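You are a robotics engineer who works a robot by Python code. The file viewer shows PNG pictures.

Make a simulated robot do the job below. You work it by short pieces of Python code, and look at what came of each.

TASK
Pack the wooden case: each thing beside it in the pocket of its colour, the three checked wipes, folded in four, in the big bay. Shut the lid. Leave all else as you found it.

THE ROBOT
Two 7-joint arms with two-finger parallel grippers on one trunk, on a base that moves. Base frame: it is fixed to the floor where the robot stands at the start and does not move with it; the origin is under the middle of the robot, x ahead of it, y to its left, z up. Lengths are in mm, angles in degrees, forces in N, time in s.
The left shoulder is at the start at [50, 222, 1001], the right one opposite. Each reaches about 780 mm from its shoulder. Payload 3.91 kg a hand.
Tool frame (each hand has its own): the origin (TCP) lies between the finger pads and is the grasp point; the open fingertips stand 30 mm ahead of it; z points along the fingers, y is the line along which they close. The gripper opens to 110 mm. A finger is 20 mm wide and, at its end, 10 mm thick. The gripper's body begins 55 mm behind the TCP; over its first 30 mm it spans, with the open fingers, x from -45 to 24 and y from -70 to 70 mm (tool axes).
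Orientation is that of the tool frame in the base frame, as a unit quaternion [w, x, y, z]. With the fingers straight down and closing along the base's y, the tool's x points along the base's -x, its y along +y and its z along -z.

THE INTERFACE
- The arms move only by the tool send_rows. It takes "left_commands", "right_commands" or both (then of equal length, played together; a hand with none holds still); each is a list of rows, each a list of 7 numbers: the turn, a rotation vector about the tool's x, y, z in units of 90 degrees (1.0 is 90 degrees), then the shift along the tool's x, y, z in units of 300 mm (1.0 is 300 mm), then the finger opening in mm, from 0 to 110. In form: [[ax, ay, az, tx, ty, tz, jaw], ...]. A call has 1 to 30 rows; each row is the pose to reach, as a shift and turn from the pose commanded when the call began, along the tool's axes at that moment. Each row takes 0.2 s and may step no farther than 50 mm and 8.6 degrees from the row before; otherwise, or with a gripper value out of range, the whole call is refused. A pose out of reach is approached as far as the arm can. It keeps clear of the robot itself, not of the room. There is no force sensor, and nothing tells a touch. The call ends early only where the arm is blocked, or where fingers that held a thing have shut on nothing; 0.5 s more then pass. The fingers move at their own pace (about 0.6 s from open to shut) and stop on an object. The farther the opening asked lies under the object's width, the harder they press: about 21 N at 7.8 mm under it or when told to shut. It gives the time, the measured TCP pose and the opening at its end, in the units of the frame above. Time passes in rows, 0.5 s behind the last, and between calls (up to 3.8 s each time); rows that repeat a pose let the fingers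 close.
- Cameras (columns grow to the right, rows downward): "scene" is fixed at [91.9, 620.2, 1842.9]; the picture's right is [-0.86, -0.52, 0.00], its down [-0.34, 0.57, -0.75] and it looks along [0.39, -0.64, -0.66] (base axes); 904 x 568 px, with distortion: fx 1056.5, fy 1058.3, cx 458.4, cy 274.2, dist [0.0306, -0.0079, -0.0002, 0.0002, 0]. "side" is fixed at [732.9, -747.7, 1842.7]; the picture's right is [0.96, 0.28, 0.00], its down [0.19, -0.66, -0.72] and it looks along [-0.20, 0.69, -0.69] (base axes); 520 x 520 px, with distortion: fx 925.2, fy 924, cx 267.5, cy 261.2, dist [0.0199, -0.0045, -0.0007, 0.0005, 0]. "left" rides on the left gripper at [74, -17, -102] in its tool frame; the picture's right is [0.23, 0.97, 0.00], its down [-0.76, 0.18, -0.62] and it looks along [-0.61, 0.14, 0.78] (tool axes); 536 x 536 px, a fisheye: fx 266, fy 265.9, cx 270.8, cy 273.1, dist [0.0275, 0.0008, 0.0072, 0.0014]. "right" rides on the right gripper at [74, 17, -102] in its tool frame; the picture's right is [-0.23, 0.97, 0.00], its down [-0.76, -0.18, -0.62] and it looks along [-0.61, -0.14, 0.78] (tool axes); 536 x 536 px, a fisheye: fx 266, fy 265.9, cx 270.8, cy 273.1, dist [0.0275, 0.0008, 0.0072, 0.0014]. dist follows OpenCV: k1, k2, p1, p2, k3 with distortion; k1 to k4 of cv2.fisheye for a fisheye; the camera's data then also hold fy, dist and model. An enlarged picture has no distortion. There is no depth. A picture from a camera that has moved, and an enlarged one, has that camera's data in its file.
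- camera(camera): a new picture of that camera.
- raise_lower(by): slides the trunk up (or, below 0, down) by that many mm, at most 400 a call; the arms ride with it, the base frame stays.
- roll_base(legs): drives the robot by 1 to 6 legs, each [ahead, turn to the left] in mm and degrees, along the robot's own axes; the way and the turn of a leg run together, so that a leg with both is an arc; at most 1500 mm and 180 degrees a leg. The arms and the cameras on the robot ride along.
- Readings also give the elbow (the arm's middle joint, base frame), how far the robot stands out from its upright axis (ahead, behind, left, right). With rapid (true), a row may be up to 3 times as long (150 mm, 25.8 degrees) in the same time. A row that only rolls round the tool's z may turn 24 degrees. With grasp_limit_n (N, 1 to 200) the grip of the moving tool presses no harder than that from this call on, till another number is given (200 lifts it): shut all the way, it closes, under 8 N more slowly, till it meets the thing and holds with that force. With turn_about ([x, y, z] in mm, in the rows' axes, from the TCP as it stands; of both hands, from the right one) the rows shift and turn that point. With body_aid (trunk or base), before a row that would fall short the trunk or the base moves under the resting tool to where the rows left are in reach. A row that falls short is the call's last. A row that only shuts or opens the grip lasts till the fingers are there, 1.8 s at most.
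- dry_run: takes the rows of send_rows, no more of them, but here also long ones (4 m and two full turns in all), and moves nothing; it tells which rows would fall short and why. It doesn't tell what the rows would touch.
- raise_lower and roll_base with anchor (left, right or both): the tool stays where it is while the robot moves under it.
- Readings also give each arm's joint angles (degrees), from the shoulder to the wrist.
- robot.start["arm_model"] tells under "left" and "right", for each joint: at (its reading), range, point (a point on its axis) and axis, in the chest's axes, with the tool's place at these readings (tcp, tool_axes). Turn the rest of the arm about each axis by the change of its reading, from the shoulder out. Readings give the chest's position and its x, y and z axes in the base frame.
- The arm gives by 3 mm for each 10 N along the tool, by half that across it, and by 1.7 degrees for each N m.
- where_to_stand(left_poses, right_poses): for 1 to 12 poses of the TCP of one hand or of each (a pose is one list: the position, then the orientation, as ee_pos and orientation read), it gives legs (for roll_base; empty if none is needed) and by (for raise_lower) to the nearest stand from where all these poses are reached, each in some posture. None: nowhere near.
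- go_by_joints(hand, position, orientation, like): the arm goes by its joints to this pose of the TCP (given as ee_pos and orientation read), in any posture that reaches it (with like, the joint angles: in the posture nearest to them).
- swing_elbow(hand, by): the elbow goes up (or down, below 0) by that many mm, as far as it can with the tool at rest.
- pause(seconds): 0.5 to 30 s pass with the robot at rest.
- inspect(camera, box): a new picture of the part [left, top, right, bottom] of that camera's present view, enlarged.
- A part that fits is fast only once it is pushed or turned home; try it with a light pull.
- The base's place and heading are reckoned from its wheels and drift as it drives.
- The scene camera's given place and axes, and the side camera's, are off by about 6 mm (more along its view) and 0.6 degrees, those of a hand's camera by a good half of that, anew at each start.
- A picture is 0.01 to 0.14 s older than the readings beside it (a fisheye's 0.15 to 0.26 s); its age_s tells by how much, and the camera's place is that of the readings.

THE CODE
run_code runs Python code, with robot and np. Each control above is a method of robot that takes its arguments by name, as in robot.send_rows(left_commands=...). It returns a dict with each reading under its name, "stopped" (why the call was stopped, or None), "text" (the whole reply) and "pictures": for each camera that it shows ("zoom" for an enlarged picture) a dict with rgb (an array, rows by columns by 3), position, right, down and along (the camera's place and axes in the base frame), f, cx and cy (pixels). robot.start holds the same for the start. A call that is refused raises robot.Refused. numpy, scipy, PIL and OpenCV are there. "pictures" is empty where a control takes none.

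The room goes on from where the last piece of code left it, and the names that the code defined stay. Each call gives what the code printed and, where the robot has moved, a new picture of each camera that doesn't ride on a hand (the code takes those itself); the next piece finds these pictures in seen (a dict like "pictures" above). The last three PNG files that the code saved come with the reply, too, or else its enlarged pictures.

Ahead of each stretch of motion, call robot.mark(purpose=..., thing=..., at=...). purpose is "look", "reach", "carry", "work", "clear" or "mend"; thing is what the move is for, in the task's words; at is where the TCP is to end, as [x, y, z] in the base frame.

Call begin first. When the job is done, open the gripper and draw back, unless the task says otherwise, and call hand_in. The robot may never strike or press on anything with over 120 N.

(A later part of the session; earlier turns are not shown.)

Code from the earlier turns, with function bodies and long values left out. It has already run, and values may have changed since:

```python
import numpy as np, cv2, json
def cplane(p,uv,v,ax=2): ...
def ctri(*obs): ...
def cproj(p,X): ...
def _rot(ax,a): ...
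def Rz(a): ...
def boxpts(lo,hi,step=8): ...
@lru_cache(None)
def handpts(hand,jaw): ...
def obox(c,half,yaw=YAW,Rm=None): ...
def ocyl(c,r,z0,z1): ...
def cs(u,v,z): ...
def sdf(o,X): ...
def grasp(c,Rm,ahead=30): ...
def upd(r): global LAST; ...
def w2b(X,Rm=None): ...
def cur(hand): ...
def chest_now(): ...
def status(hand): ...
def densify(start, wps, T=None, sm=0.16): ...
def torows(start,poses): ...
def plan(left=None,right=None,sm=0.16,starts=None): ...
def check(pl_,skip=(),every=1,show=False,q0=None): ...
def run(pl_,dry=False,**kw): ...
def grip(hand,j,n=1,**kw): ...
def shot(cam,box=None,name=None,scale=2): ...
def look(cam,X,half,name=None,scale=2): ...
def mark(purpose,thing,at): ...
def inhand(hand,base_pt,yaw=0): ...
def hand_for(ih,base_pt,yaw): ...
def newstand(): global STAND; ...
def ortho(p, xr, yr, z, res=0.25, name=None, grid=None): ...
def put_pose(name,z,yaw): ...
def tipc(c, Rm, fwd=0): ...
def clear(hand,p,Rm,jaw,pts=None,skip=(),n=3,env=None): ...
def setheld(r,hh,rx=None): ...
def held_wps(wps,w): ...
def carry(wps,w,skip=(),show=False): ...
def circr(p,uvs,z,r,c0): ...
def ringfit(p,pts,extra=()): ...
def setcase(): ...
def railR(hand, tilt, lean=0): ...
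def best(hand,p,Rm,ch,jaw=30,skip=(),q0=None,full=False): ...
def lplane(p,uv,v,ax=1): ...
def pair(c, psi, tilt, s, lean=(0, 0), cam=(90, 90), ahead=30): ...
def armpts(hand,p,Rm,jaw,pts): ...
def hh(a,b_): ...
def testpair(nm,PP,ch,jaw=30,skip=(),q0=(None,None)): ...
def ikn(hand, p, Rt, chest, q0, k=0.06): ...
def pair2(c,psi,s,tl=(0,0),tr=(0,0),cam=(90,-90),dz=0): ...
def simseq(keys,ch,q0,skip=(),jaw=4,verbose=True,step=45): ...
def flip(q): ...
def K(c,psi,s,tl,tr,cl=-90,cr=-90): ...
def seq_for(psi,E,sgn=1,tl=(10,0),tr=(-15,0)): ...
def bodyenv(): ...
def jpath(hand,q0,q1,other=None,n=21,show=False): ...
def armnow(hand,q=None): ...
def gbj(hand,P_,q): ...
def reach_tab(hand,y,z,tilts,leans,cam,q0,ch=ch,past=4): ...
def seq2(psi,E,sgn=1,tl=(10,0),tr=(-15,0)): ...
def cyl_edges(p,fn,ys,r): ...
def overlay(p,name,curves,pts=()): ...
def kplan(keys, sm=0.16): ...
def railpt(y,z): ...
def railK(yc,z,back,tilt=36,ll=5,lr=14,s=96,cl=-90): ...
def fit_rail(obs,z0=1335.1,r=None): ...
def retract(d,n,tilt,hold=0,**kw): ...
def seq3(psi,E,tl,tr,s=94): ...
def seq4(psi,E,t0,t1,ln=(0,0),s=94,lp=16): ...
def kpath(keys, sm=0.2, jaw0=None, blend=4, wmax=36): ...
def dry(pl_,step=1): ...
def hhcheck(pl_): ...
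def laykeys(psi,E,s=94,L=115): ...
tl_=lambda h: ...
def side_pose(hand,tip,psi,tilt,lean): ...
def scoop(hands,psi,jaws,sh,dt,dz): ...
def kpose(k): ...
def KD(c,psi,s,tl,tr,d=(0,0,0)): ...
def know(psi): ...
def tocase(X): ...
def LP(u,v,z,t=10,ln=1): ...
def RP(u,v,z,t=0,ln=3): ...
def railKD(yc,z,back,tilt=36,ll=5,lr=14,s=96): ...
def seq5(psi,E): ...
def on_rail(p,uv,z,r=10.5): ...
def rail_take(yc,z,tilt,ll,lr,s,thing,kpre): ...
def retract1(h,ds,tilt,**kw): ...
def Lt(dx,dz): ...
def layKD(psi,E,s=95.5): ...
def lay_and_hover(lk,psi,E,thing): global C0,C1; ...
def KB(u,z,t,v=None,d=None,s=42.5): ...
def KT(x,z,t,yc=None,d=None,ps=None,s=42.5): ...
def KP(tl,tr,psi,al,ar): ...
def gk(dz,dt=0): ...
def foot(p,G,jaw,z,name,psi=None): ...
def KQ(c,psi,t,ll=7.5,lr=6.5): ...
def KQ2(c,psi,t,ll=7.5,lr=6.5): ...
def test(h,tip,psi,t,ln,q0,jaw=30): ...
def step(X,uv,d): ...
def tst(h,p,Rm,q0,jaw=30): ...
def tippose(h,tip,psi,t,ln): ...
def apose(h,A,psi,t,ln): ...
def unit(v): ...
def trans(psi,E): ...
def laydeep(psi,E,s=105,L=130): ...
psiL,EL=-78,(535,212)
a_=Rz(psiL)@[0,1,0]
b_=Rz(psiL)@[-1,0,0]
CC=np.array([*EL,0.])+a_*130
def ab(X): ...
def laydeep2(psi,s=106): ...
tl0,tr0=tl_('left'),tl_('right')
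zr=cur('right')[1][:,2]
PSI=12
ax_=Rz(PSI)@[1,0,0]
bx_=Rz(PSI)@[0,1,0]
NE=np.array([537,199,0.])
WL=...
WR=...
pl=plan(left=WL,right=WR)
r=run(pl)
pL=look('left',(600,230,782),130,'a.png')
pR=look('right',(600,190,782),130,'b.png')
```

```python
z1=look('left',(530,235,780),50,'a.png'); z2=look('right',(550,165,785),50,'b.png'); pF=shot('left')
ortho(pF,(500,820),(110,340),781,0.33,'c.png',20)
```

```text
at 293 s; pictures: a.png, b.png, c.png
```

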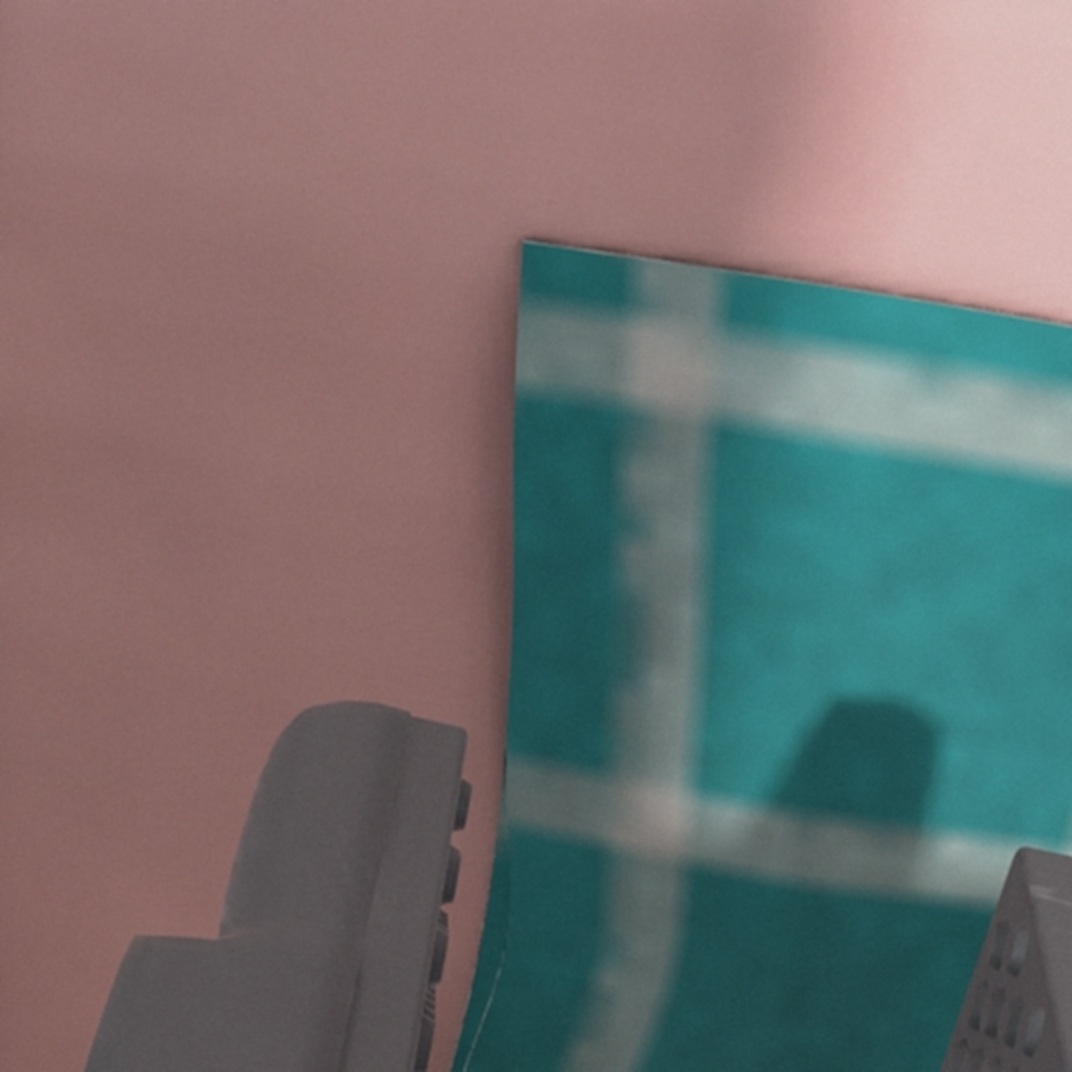

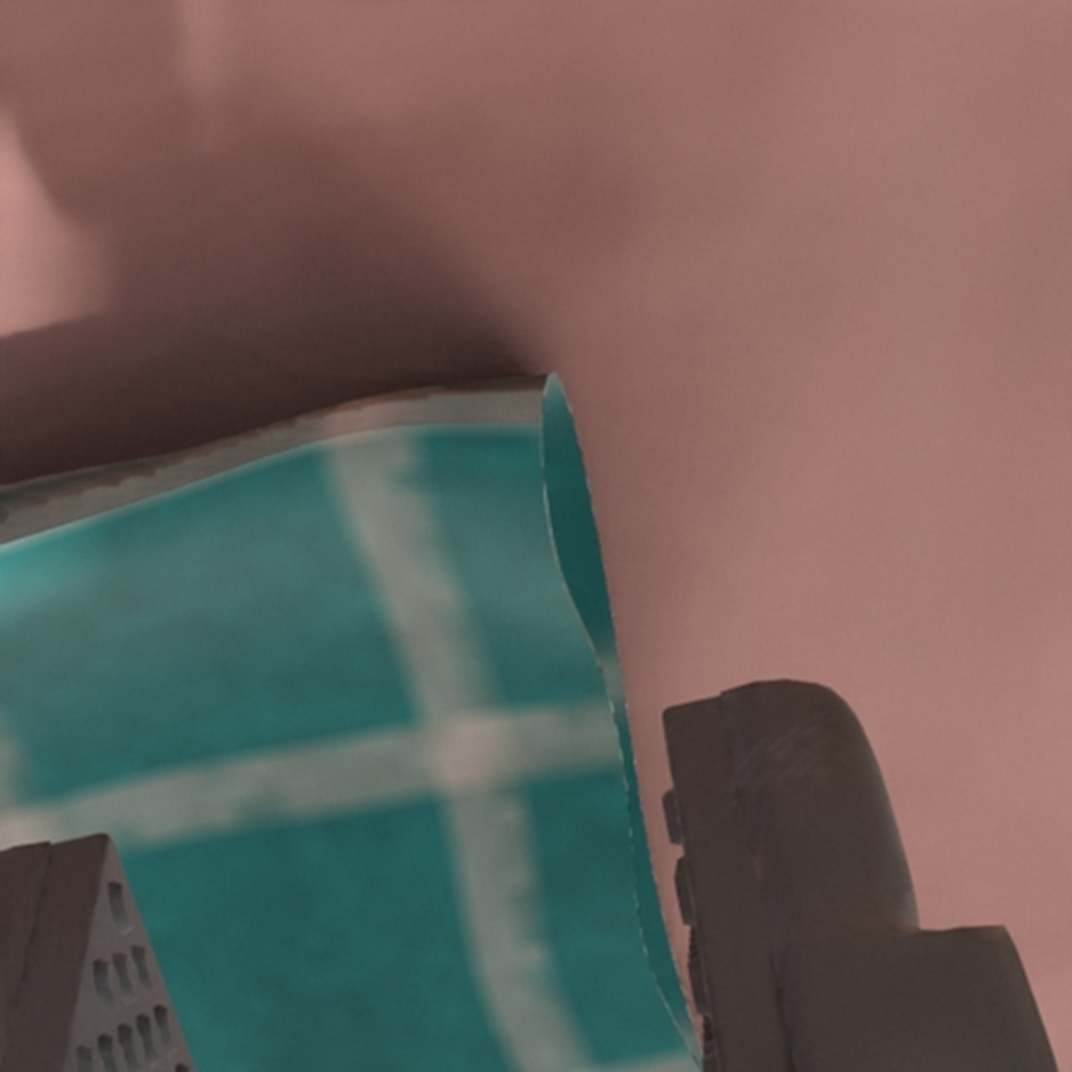

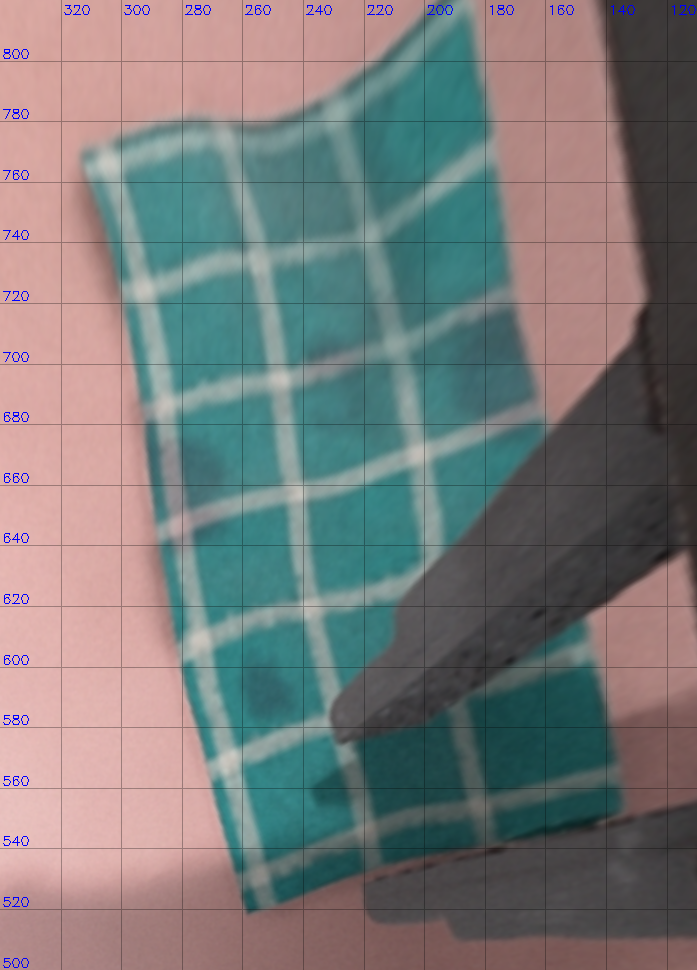

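```python
for uv in ((525,240),(514,500),(507,760),(490,900),(455,1070),(1070,325)): print('L',uv,cplane(z1,uv,779).round(1))
for uv,z in (((553,373),788),((575,420),781),((590,480),779),((620,680),779),((655,880),779),((695,1030),779),((545,480),797),((0,490),788)): print('R',uv,cplane(z2,uv,z).round(1))
print('fold corner',ctri((pL,(155,765)),(pR,(825,470))))
print('far corner',ctri((pF,cproj(pF,(769,312,781))),(pR,(240,908))))
```

```text
L (525, 240) [519.  257.7 779. ]
L (514, 500) [525.5 239.4 779. ]
L (507, 760) [533.5 218.  779. ]
L (490, 900) [537.3 204.5 779. ]
L (455, 1070) [541.3 185.6 779. ]
L (1070, 325) [556.7 268.3 779. ]
R (553, 373) [548.  148.6 788. ]
R (575, 420) [546.3 155.5 781. ]
R (590, 480) [545.  161.2 779. ]
R (620, 680) [542.4 178.4 779. ]
R (655, 880) [539.  197.8 779. ]
R (695, 1030) [534.9 214.1 779. ]
R (545, 480) [548.8 151.9 797. ]
R (0, 490) [587.6 156.5 788. ]
fold corner (array([548.8, 147.4, 791.9]), [0.7, 0.7])
far corner (array([761. , 312.5, 786.3]), [0.0, 0.0])
at 293 s; pictures: none, as the robot has not moved
```

```python
PSI=14; ax_=Rz(PSI)@[1,0,0]; bx_=Rz(PSI)@[0,1,0]
GL=np.array([527.9,232.8,779.4])+ax_*11.7; GR=np.array([545.8,157.5,781.4])+ax_*12
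for ll,lr in ((4.5,13),(4.5,16),(6,13)):
    def gk(dz): return KP(GL+[0,0,dz],GR+[0,0,dz],PSI,(1.9,ll),(1.9,lr))
    pl=kpath([(know(PSI),30,0),(gk(28),30,60),(gk(0),30,35)],sm=0.13,blend=2); hhcheck(pl)
dry(pl)
foot(z1,GL,30,779,'a.png'); foot(z2,GR,30,782,'b.png')
```

```text
start off by [np.float64(0.0), np.float64(0.0)] rows 9
hand-hand (np.float64(18.0), 2) margins {'left': (np.float64(15.0), 'j4', 0), 'right': (np.float64(29.0), 'j6', 0)} clear {'left': (121.3, 'body', 'cL', 7), 'right': (27.9, 'cam', 'cL', 8)} end q {'left': array([  55.,   50., -106.,  120.,   44.,  -64.,    5.]), 'right': array([ 44.,   8., -89.,  93.,  46., -74., -17.])}
start off by [np.float64(0.0), np.float64(0.0)] rows 9
hand-hand (np.float64(23.0), 0) margins {'left': (np.float64(15.0), 'j4', 0), 'right': (np.float64(29.0), 'j2', 0)} clear {'left': (121.3, 'body', 'cL', 7), 'right': (23.8, 'cam', 'cL', 8)} end q {'left': array([  55.,   50., -106.,  120.,   44.,  -64.,    5.]), 'right': array([ 43.,  10., -88.,  94.,  47., -71., -19.])}
start off by [np.float64(0.0), np.float64(0.0)] rows 9
hand-hand (np.float64(20.0), 2) margins {'left': (np.float64(15.0), 'j4', 0), 'right': (np.float64(29.0), 'j6', 0)} clear {'left': (123.9, 'body', 'cL', 7), 'right': (27.9, 'cam', 'cL', 8)} end q {'left': array([  55.,   51., -106.,  120.,   44.,  -62.,    5.]), 'right': array([ 44.,   8., -89.,  93.,  46., -74., -17.])}
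every row is in reach
at 293 s; pictures: scene, side, a.png, b.png
```

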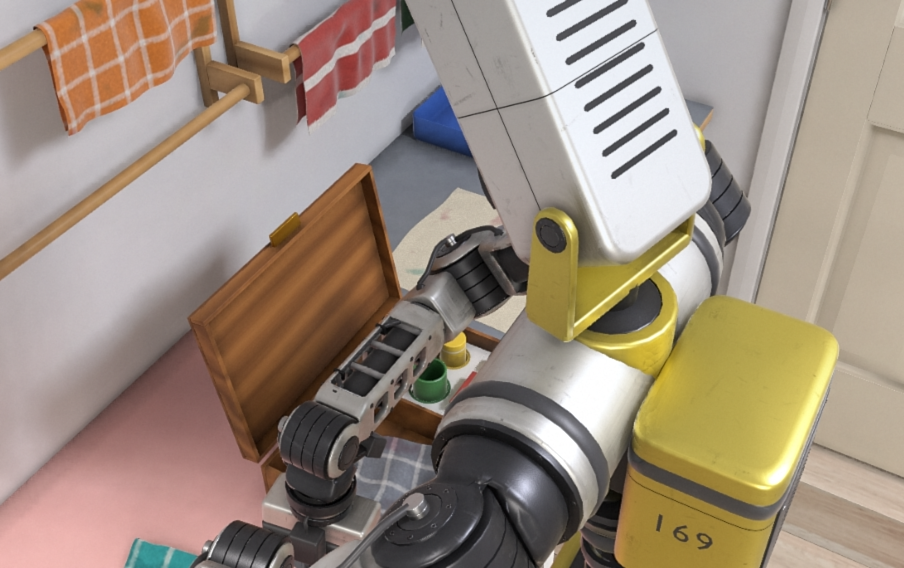

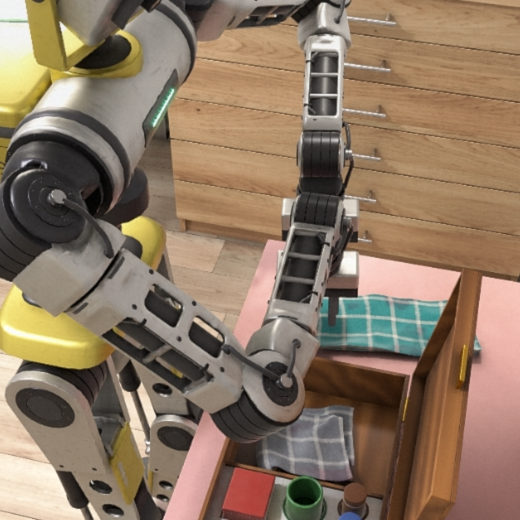

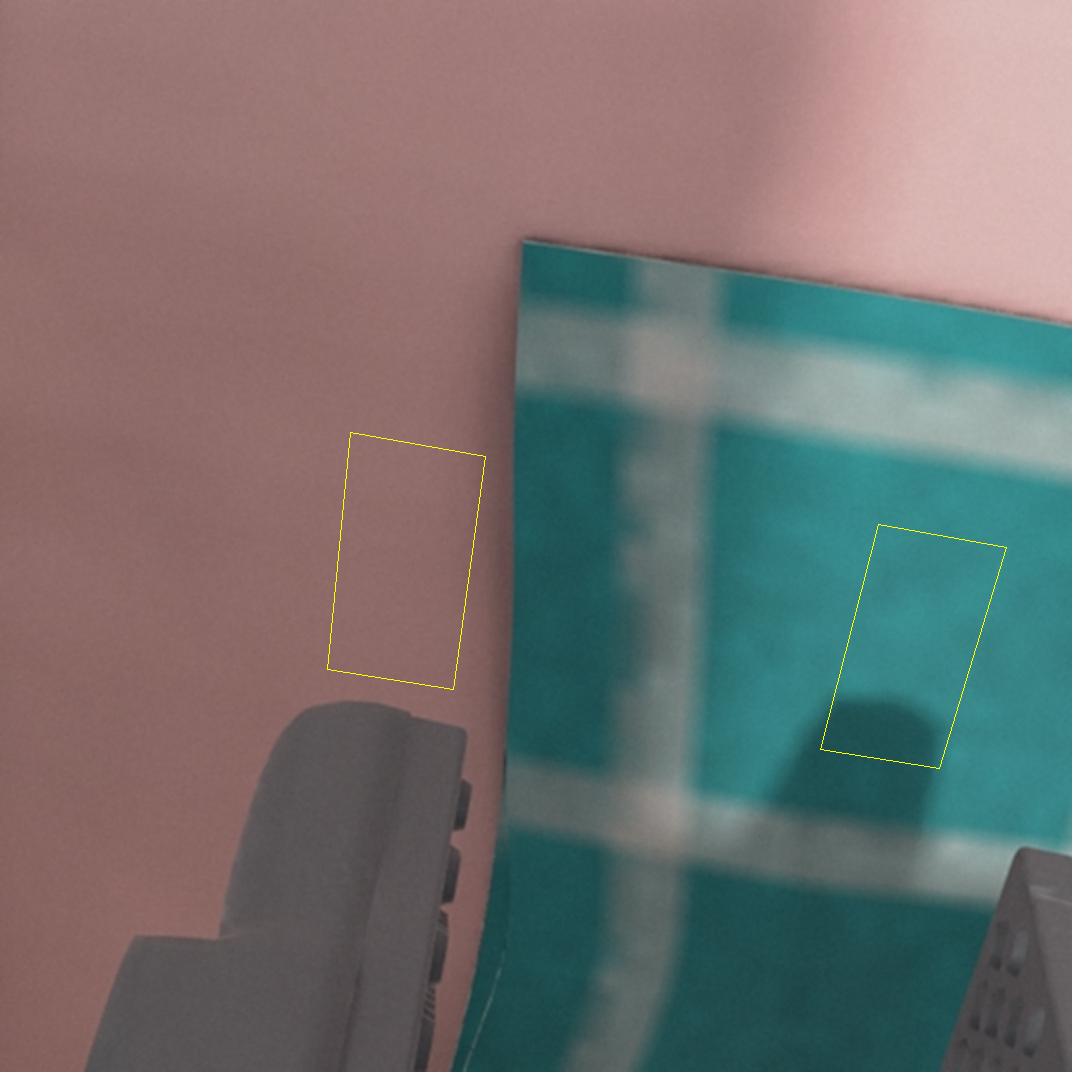

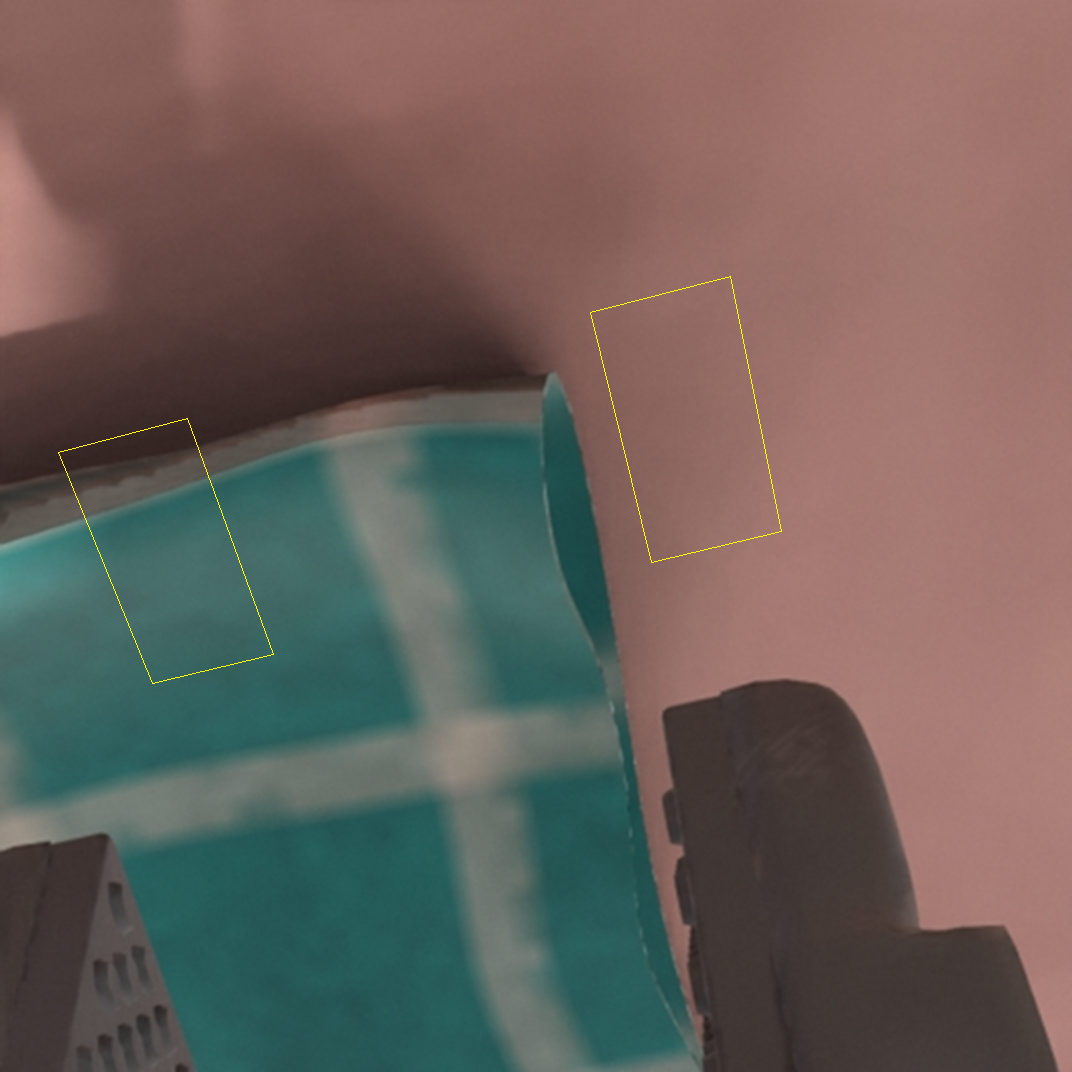

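```python
GR=np.array([545.1,161,781.0])+ax_*11.7
def gk(dz): return KP(GL+[0,0,dz],GR+[0,0,dz],PSI,(1.9,4.5),(1.9,13))
pl=kpath([(know(PSI),30,0),(gk(28),30,60),(gk(0),30,35)],sm=0.13,blend=2); hhcheck(pl)
mark('mend','teal checked wipe',kpose(gk(0))[0][0]); r=run(pl)
pL=look('left',tl_('left'),70,'a.png'); pR=look('right',tl_('right'),70,'b.png')
```

```text
start off by [np.float64(0.0), np.float64(0.0)] rows 9
hand-hand (np.float64(14.0), 3) margins {'left': (np.float64(15.0), 'j4', 0), 'right': (np.float64(28.0), 'j2', 0)} clear {'left': (121.3, 'body', 'cL', 7), 'right': (26.4, 'cam', 'cL', 8)} end q {'left': array([  55.,   50., -106.,  120.,   44.,  -64.,    5.]), 'right': array([ 44.,   8., -89.,  92.,  46., -74., -17.])}
left err [-0.4 -0.4  2.2] deg [-0.1 -0.1 -0.1]
left p [537.3 237.2 811.5] tip [538.9 235.2 781.6] z [ 0.05 -0.07 -1.  ] y [0.97 0.24 0.03] grip 31.1 q [56.6, 50.0, -107.0, 120.7, 44.2, -63.5, 5.8] elb [468.0, 509.0, 1121.0] chest [268.3, 61.1, 1239.6] t 295.0
right err [-0.4 -0.2  2.2] deg [ 0.1 -0.3 -0.1]
right p [556.7 156.9 812.4] tip [556.2 163.7 783.2] z [-0.02  0.23 -0.97] y [-0.97 -0.24 -0.04] grip 30.4 q [44.7, 7.8, -89.5, 92.6, 46.4, -73.5, -16.4] elb [539.0, -170.0, 1028.0] chest [268.3, 61.1, 1239.6] t 295.0
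at 295 s; pictures: scene, side, a.png, b.png
```

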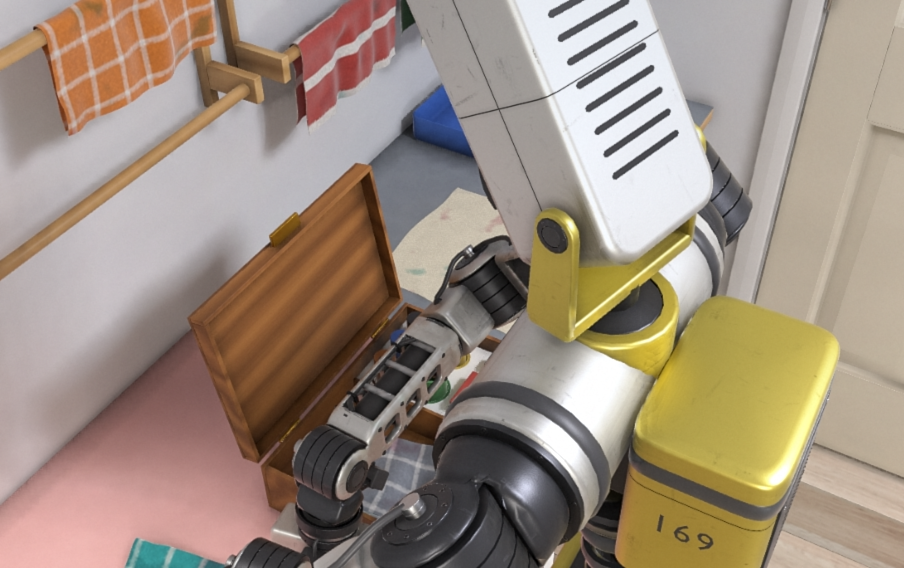

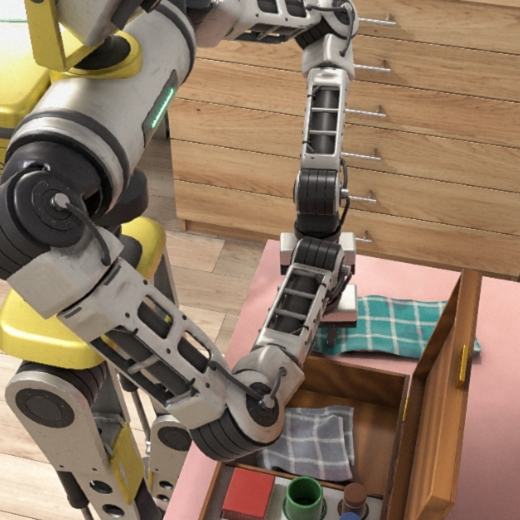

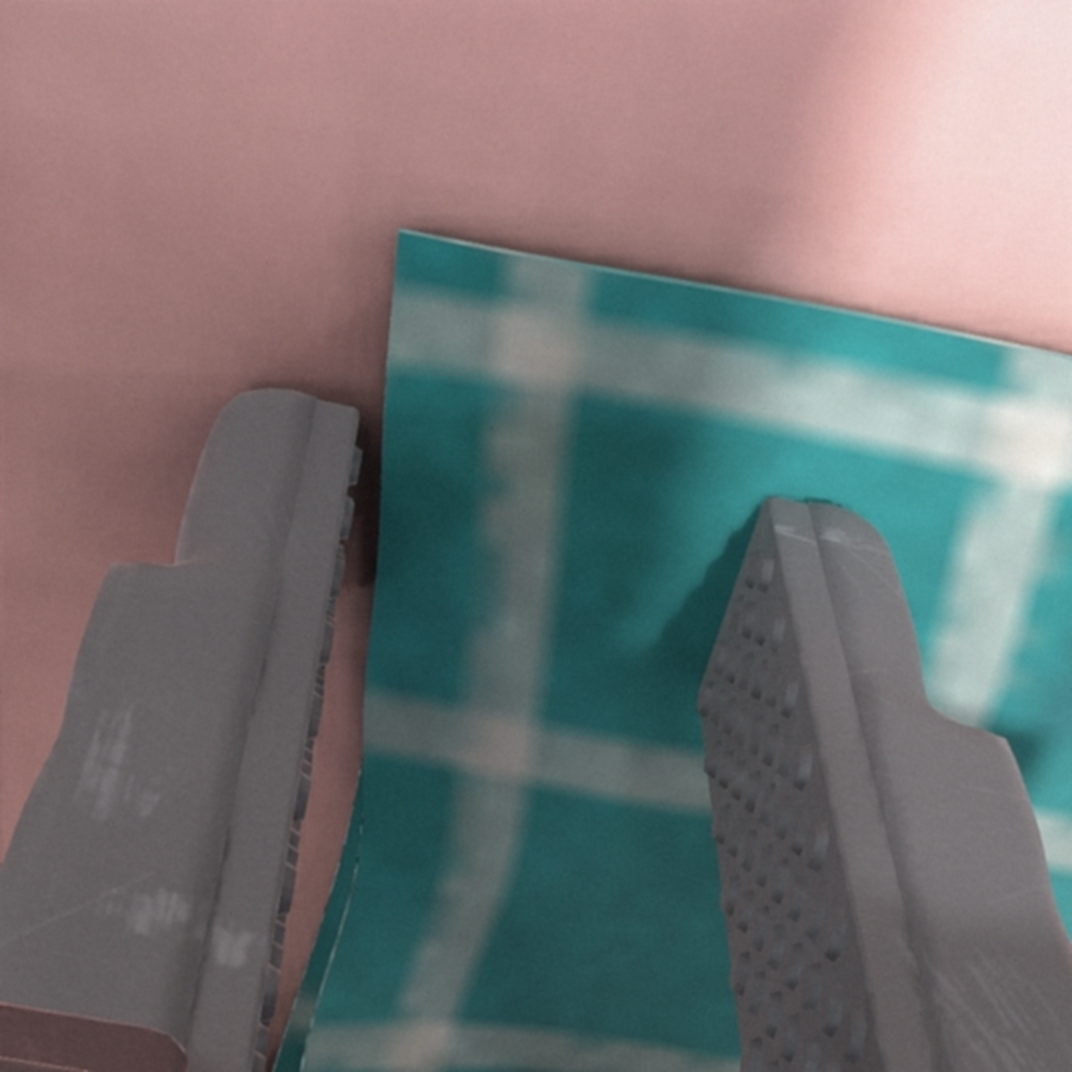

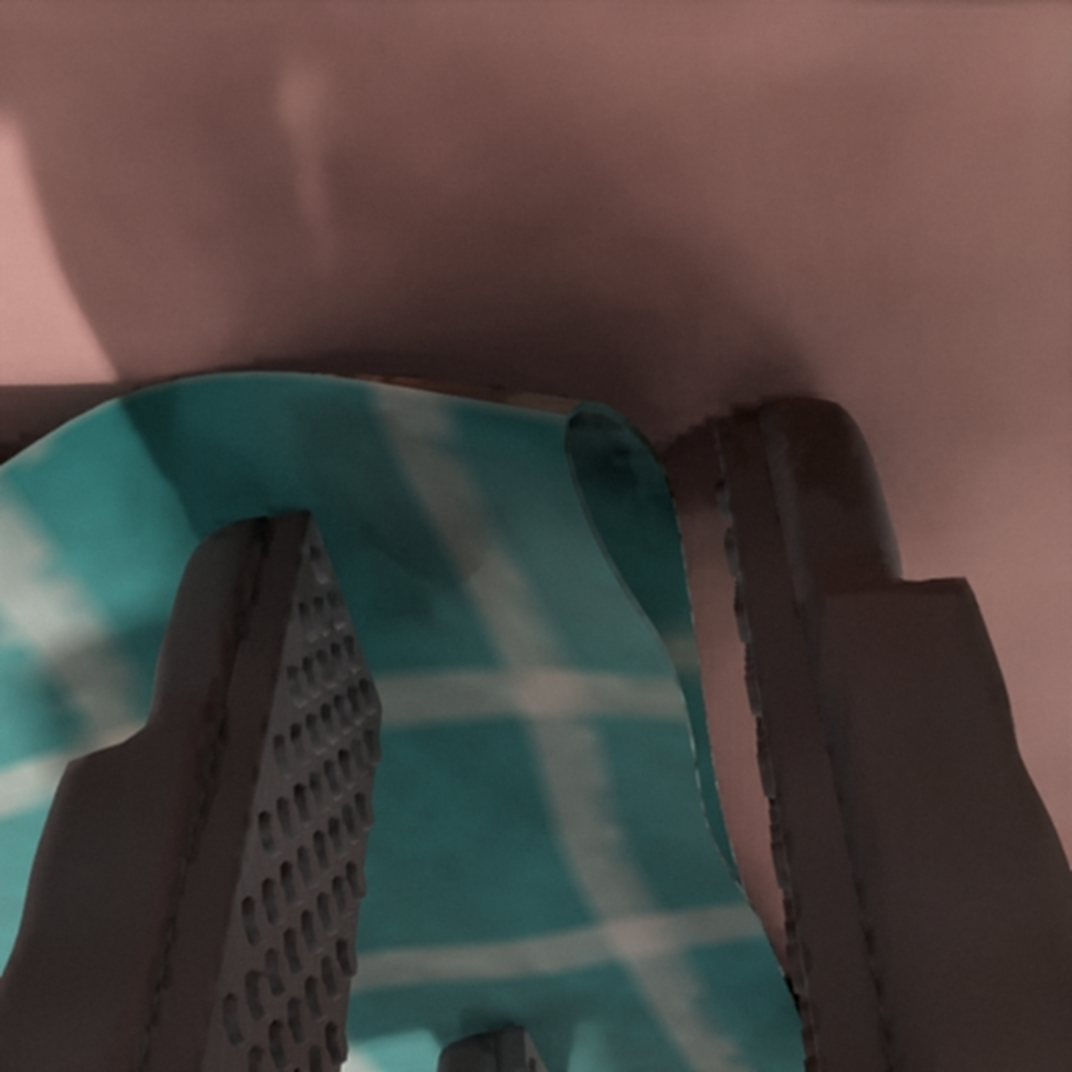

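```python
mark('mend','teal checked wipe',cur('left')[0]+ax_*13)
r=run(scoop(['left','right'],PSI,(24,18,13,0,0),(3.2,6.3,9.3,13,13),(-0.1,-0.1,0,0,0),(0,0,0,0,0)))
pL=look('left',tl_('left'),70,'a.png'); pR=look('right',tl_('right'),70,'b.png')
```

```text
left err [-0.8 -1.2  0.5] deg [-0.  -0.3 -0.1]
left p [549.1 239.2 812. ] tip [550.8 237.1 782.1] z [ 0.06 -0.07 -1.  ] y [0.97 0.24 0.04] grip 4.3 q [57.5, 49.8, -106.3, 119.0, 46.1, -62.9, 3.9] elb [471.0, 508.0, 1123.0] chest [268.2, 61.0, 1239.4] t 296.2
right err [-0.7  0.   0.5] deg [0.3 0.2 0.1]
right p [568.7 160.1 812.9] tip [568.  167.1 783.7] z [-0.02  0.23 -0.97] y [-0.97 -0.24 -0.04] grip 2.3 q [45.4, 7.2, -88.6, 90.2, 48.0, -72.7, -18.6] elb [542.0, -167.0, 1031.0] chest [268.2, 61.0, 1239.4] t 296.2
at 296 s; pictures: scene, side, a.png, b.png
```

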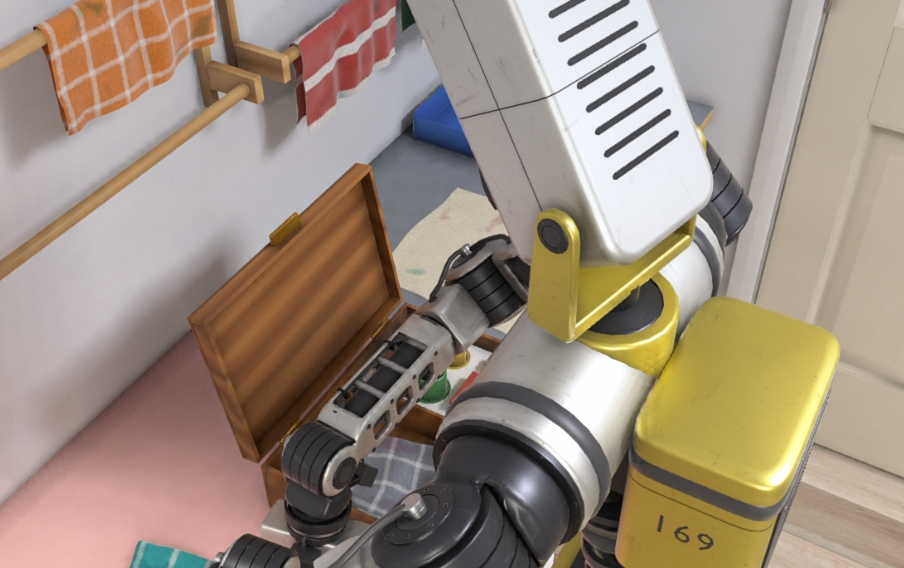

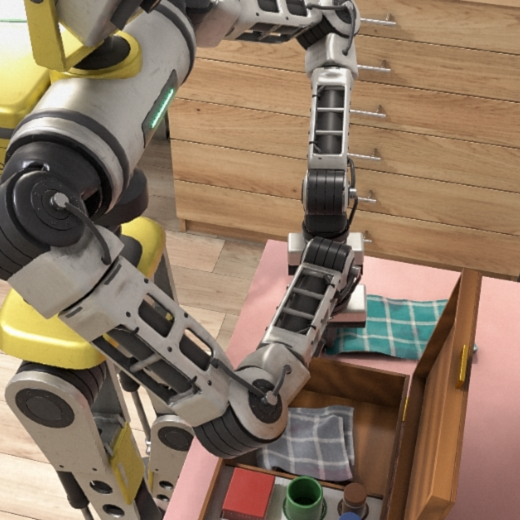

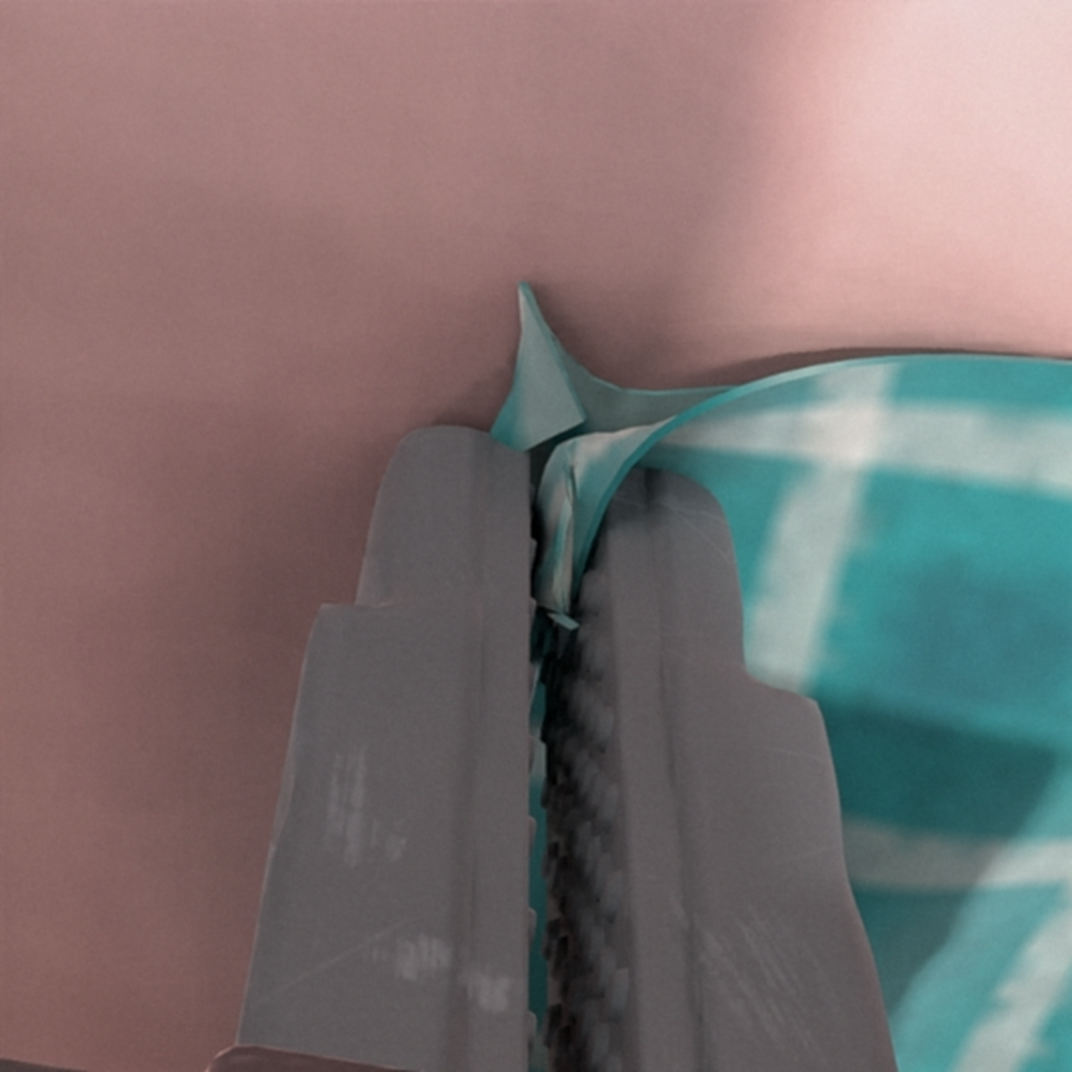

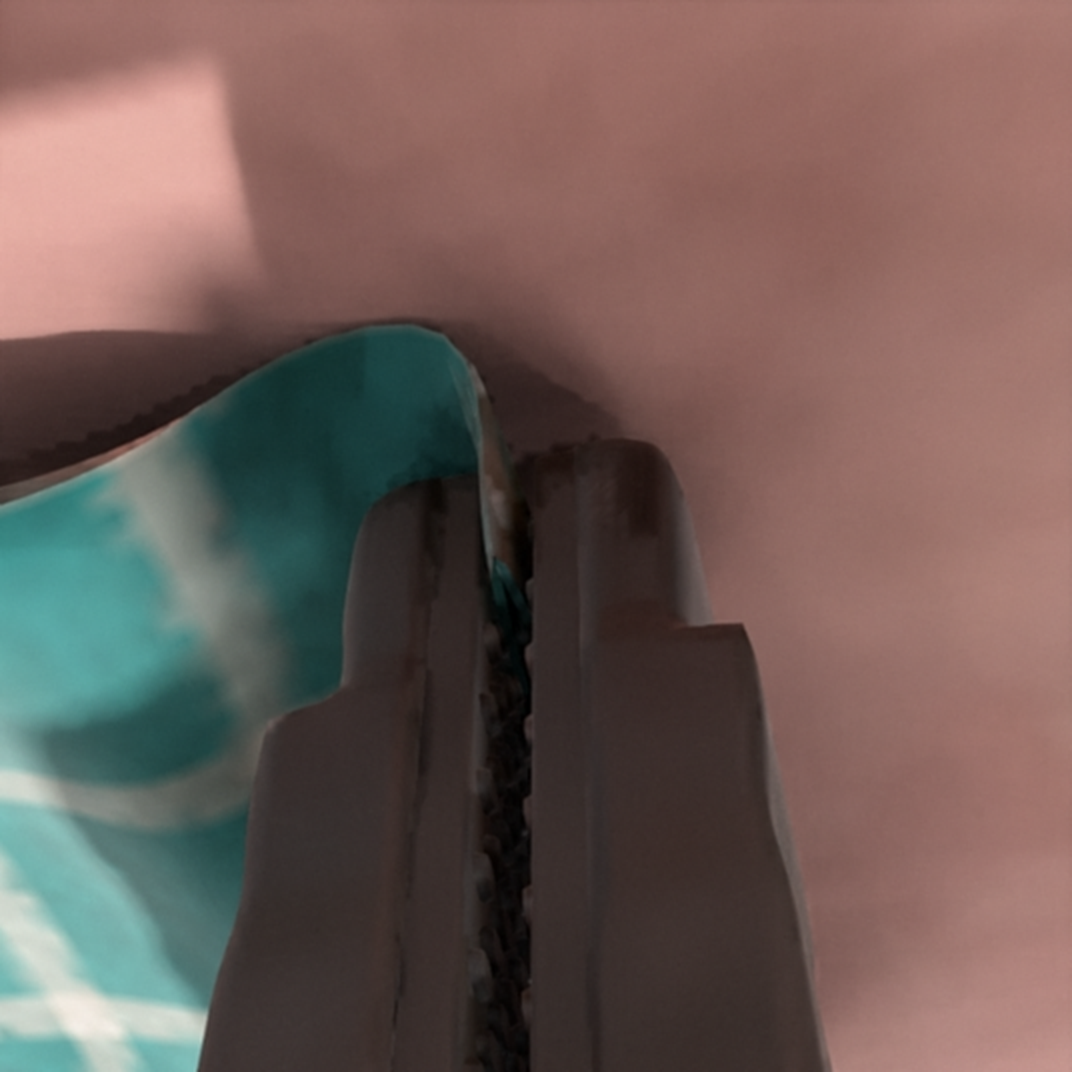

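```python
z0=look('left',tl_('left')+[0,8,5],30,'c.png')
k0=know(PSI); print(k0.round(1)); S_=k0[4]; D0_=k0[11:14].copy(); D0_[2]=0; PSI0=PSI
def KQ(c,psi,t,ll=7.5,lr=11): return KD(c,psi,S_,(t,ll),(t,lr),Rz(psi-PSI0)@D0_)
keys=[(k0,0,0),(KQ((557,202,800),PSI,3,5,12.5),0,50),(KQ((546,205,835),12,5,7,11),0,90),(KQ((544,207,866),10,6,8,10),0,80)]
pl=kpath(keys,sm=0.16); hhcheck(pl); mark('mend','teal checked wipe',kpose(keys[-1][0])[0][0]); r=run(pl)
pL=look('left',(600,250,815),120,'a.png'); pR=look('right',(600,180,815),120,'b.png')
```

```text
[559.4 202.1 782.9  14.   36.1   2.2   4.7   2.1  13.4  90.  -90.    0.1   0.   -0.8]
start off by [np.float64(0.0), np.float64(0.0)] rows 9
hand-hand (np.float64(12.0), 2) margins {'left': (np.float64(8.0), 'j4', 6), 'right': (np.float64(27.0), 'j6', 6)} clear {'left': (124.0, 'body', 'cL', 0), 'right': (32.1, 'cam', 'cL', 0)} end q {'left': array([  65.,   60., -104.,  136.,   48.,  -68.,    2.]), 'right': array([ 51.,   5., -87., 105.,  46., -88.,  -3.])}
left err [ 1.3  0.6 -2.1] deg [0.4 0.5 0.5]
left p [535.4 246.8 893.4] tip [538.9 243.5 863.8] z [ 0.12 -0.11 -0.99] y [0.98 0.18 0.1 ] grip 2.2 q [63.7, 59.8, -103.0, 135.8, 48.2, -68.7, 1.9] elb [445.0, 539.0, 1161.0] chest [268.9, 61.4, 1239.3] t 298.3
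right err [ 1.1  1.  -2.5] deg [-0.6  0.4 -0. ]
right p [549.1 166.7 892.9] tip [551.  172.1 863.4] z [ 0.06  0.18 -0.98] y [-0.98 -0.17 -0.1 ] grip 2.3 q [49.9, 4.4, -86.3, 103.6, 45.9, -88.9, -4.1] elb [558.0, -151.0, 1048.0] chest [268.9, 61.4, 1239.3] t 298.3
at 299 s; pictures: scene, side, c.png, a.png, b.png
```

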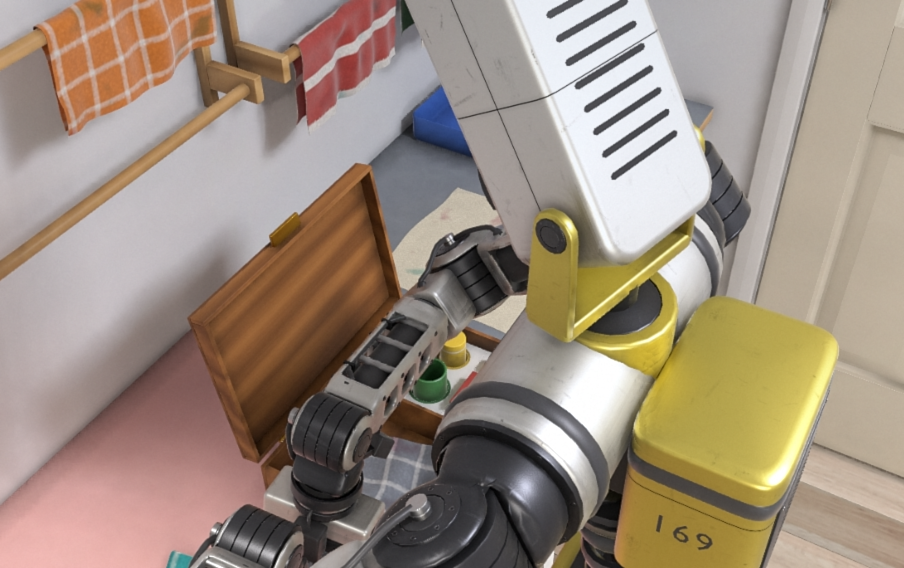

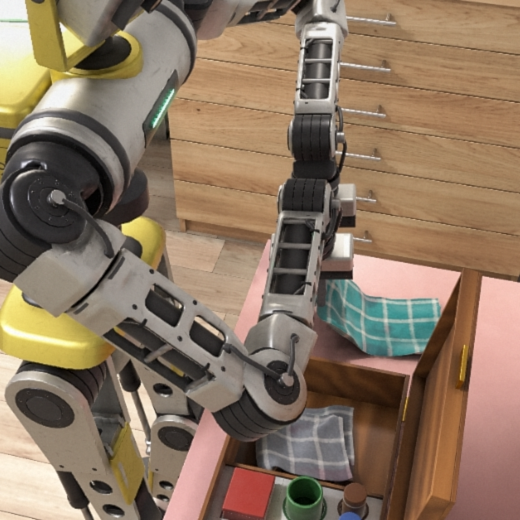

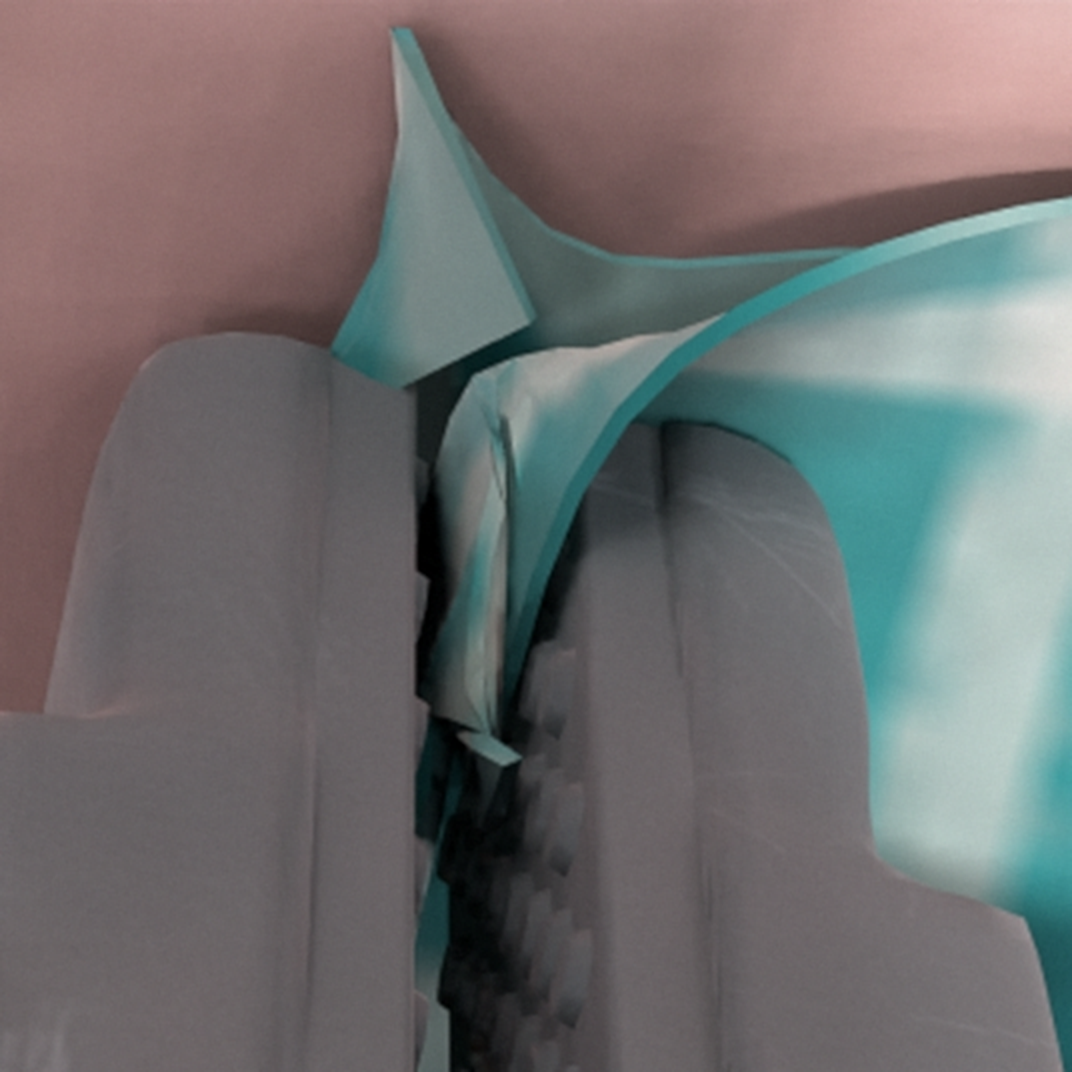

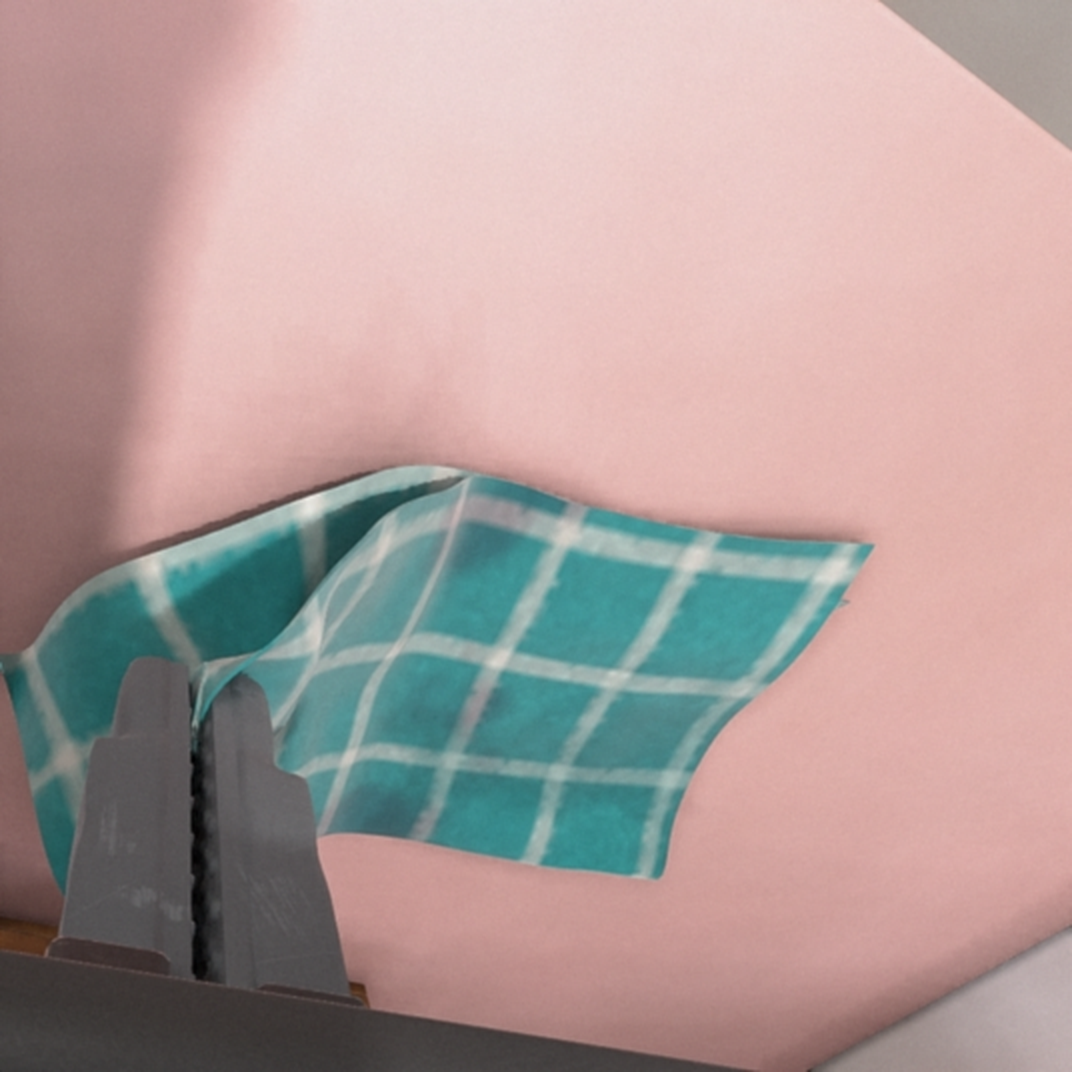

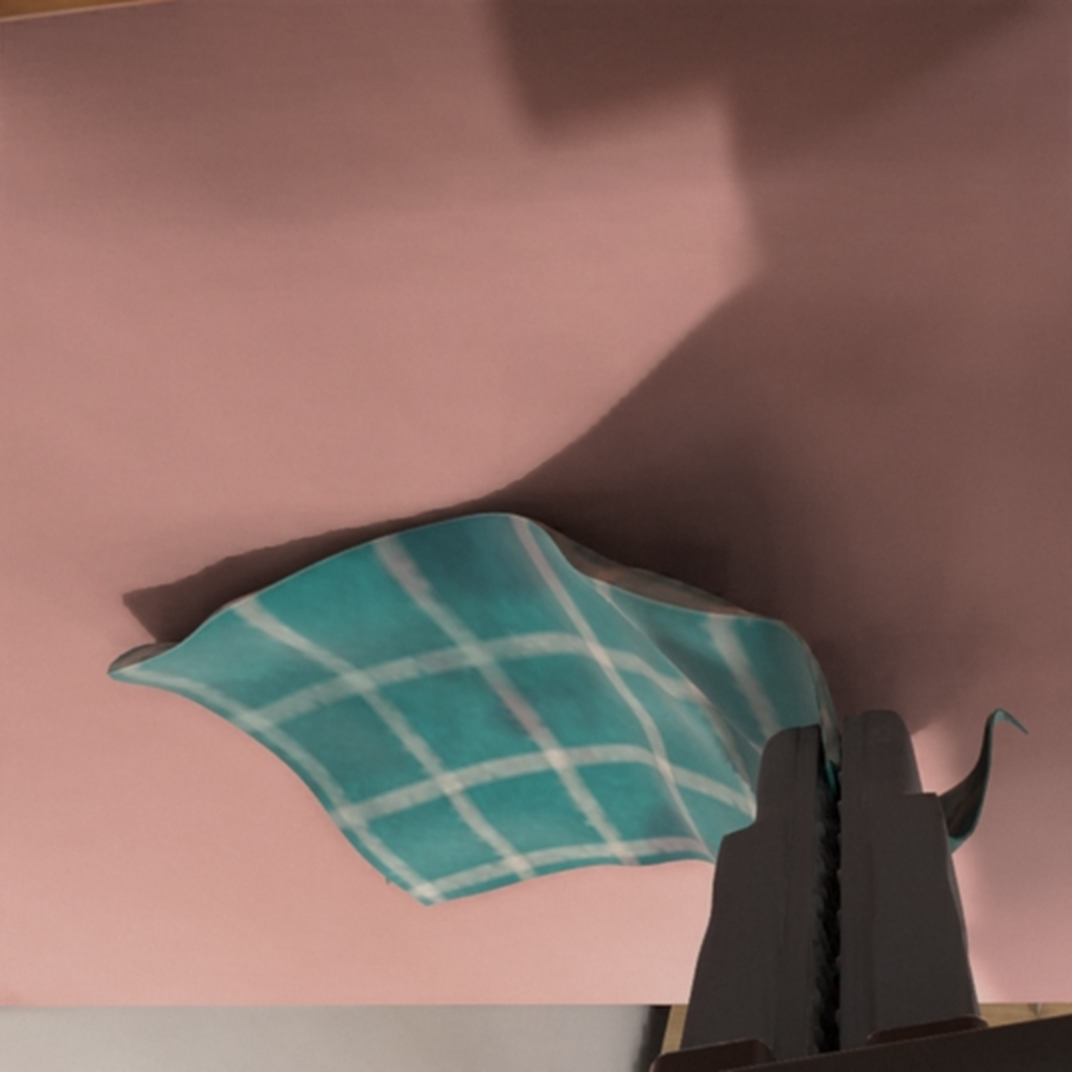

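```python
pL=look('left',(545,225,800),110,'a.png'); pR=look('right',(540,200,810),90,'b.png'); pD=look('side',(560,220,810),55,'c.png')
```

```text
at 299 s; pictures: a.png, b.png, c.png
```

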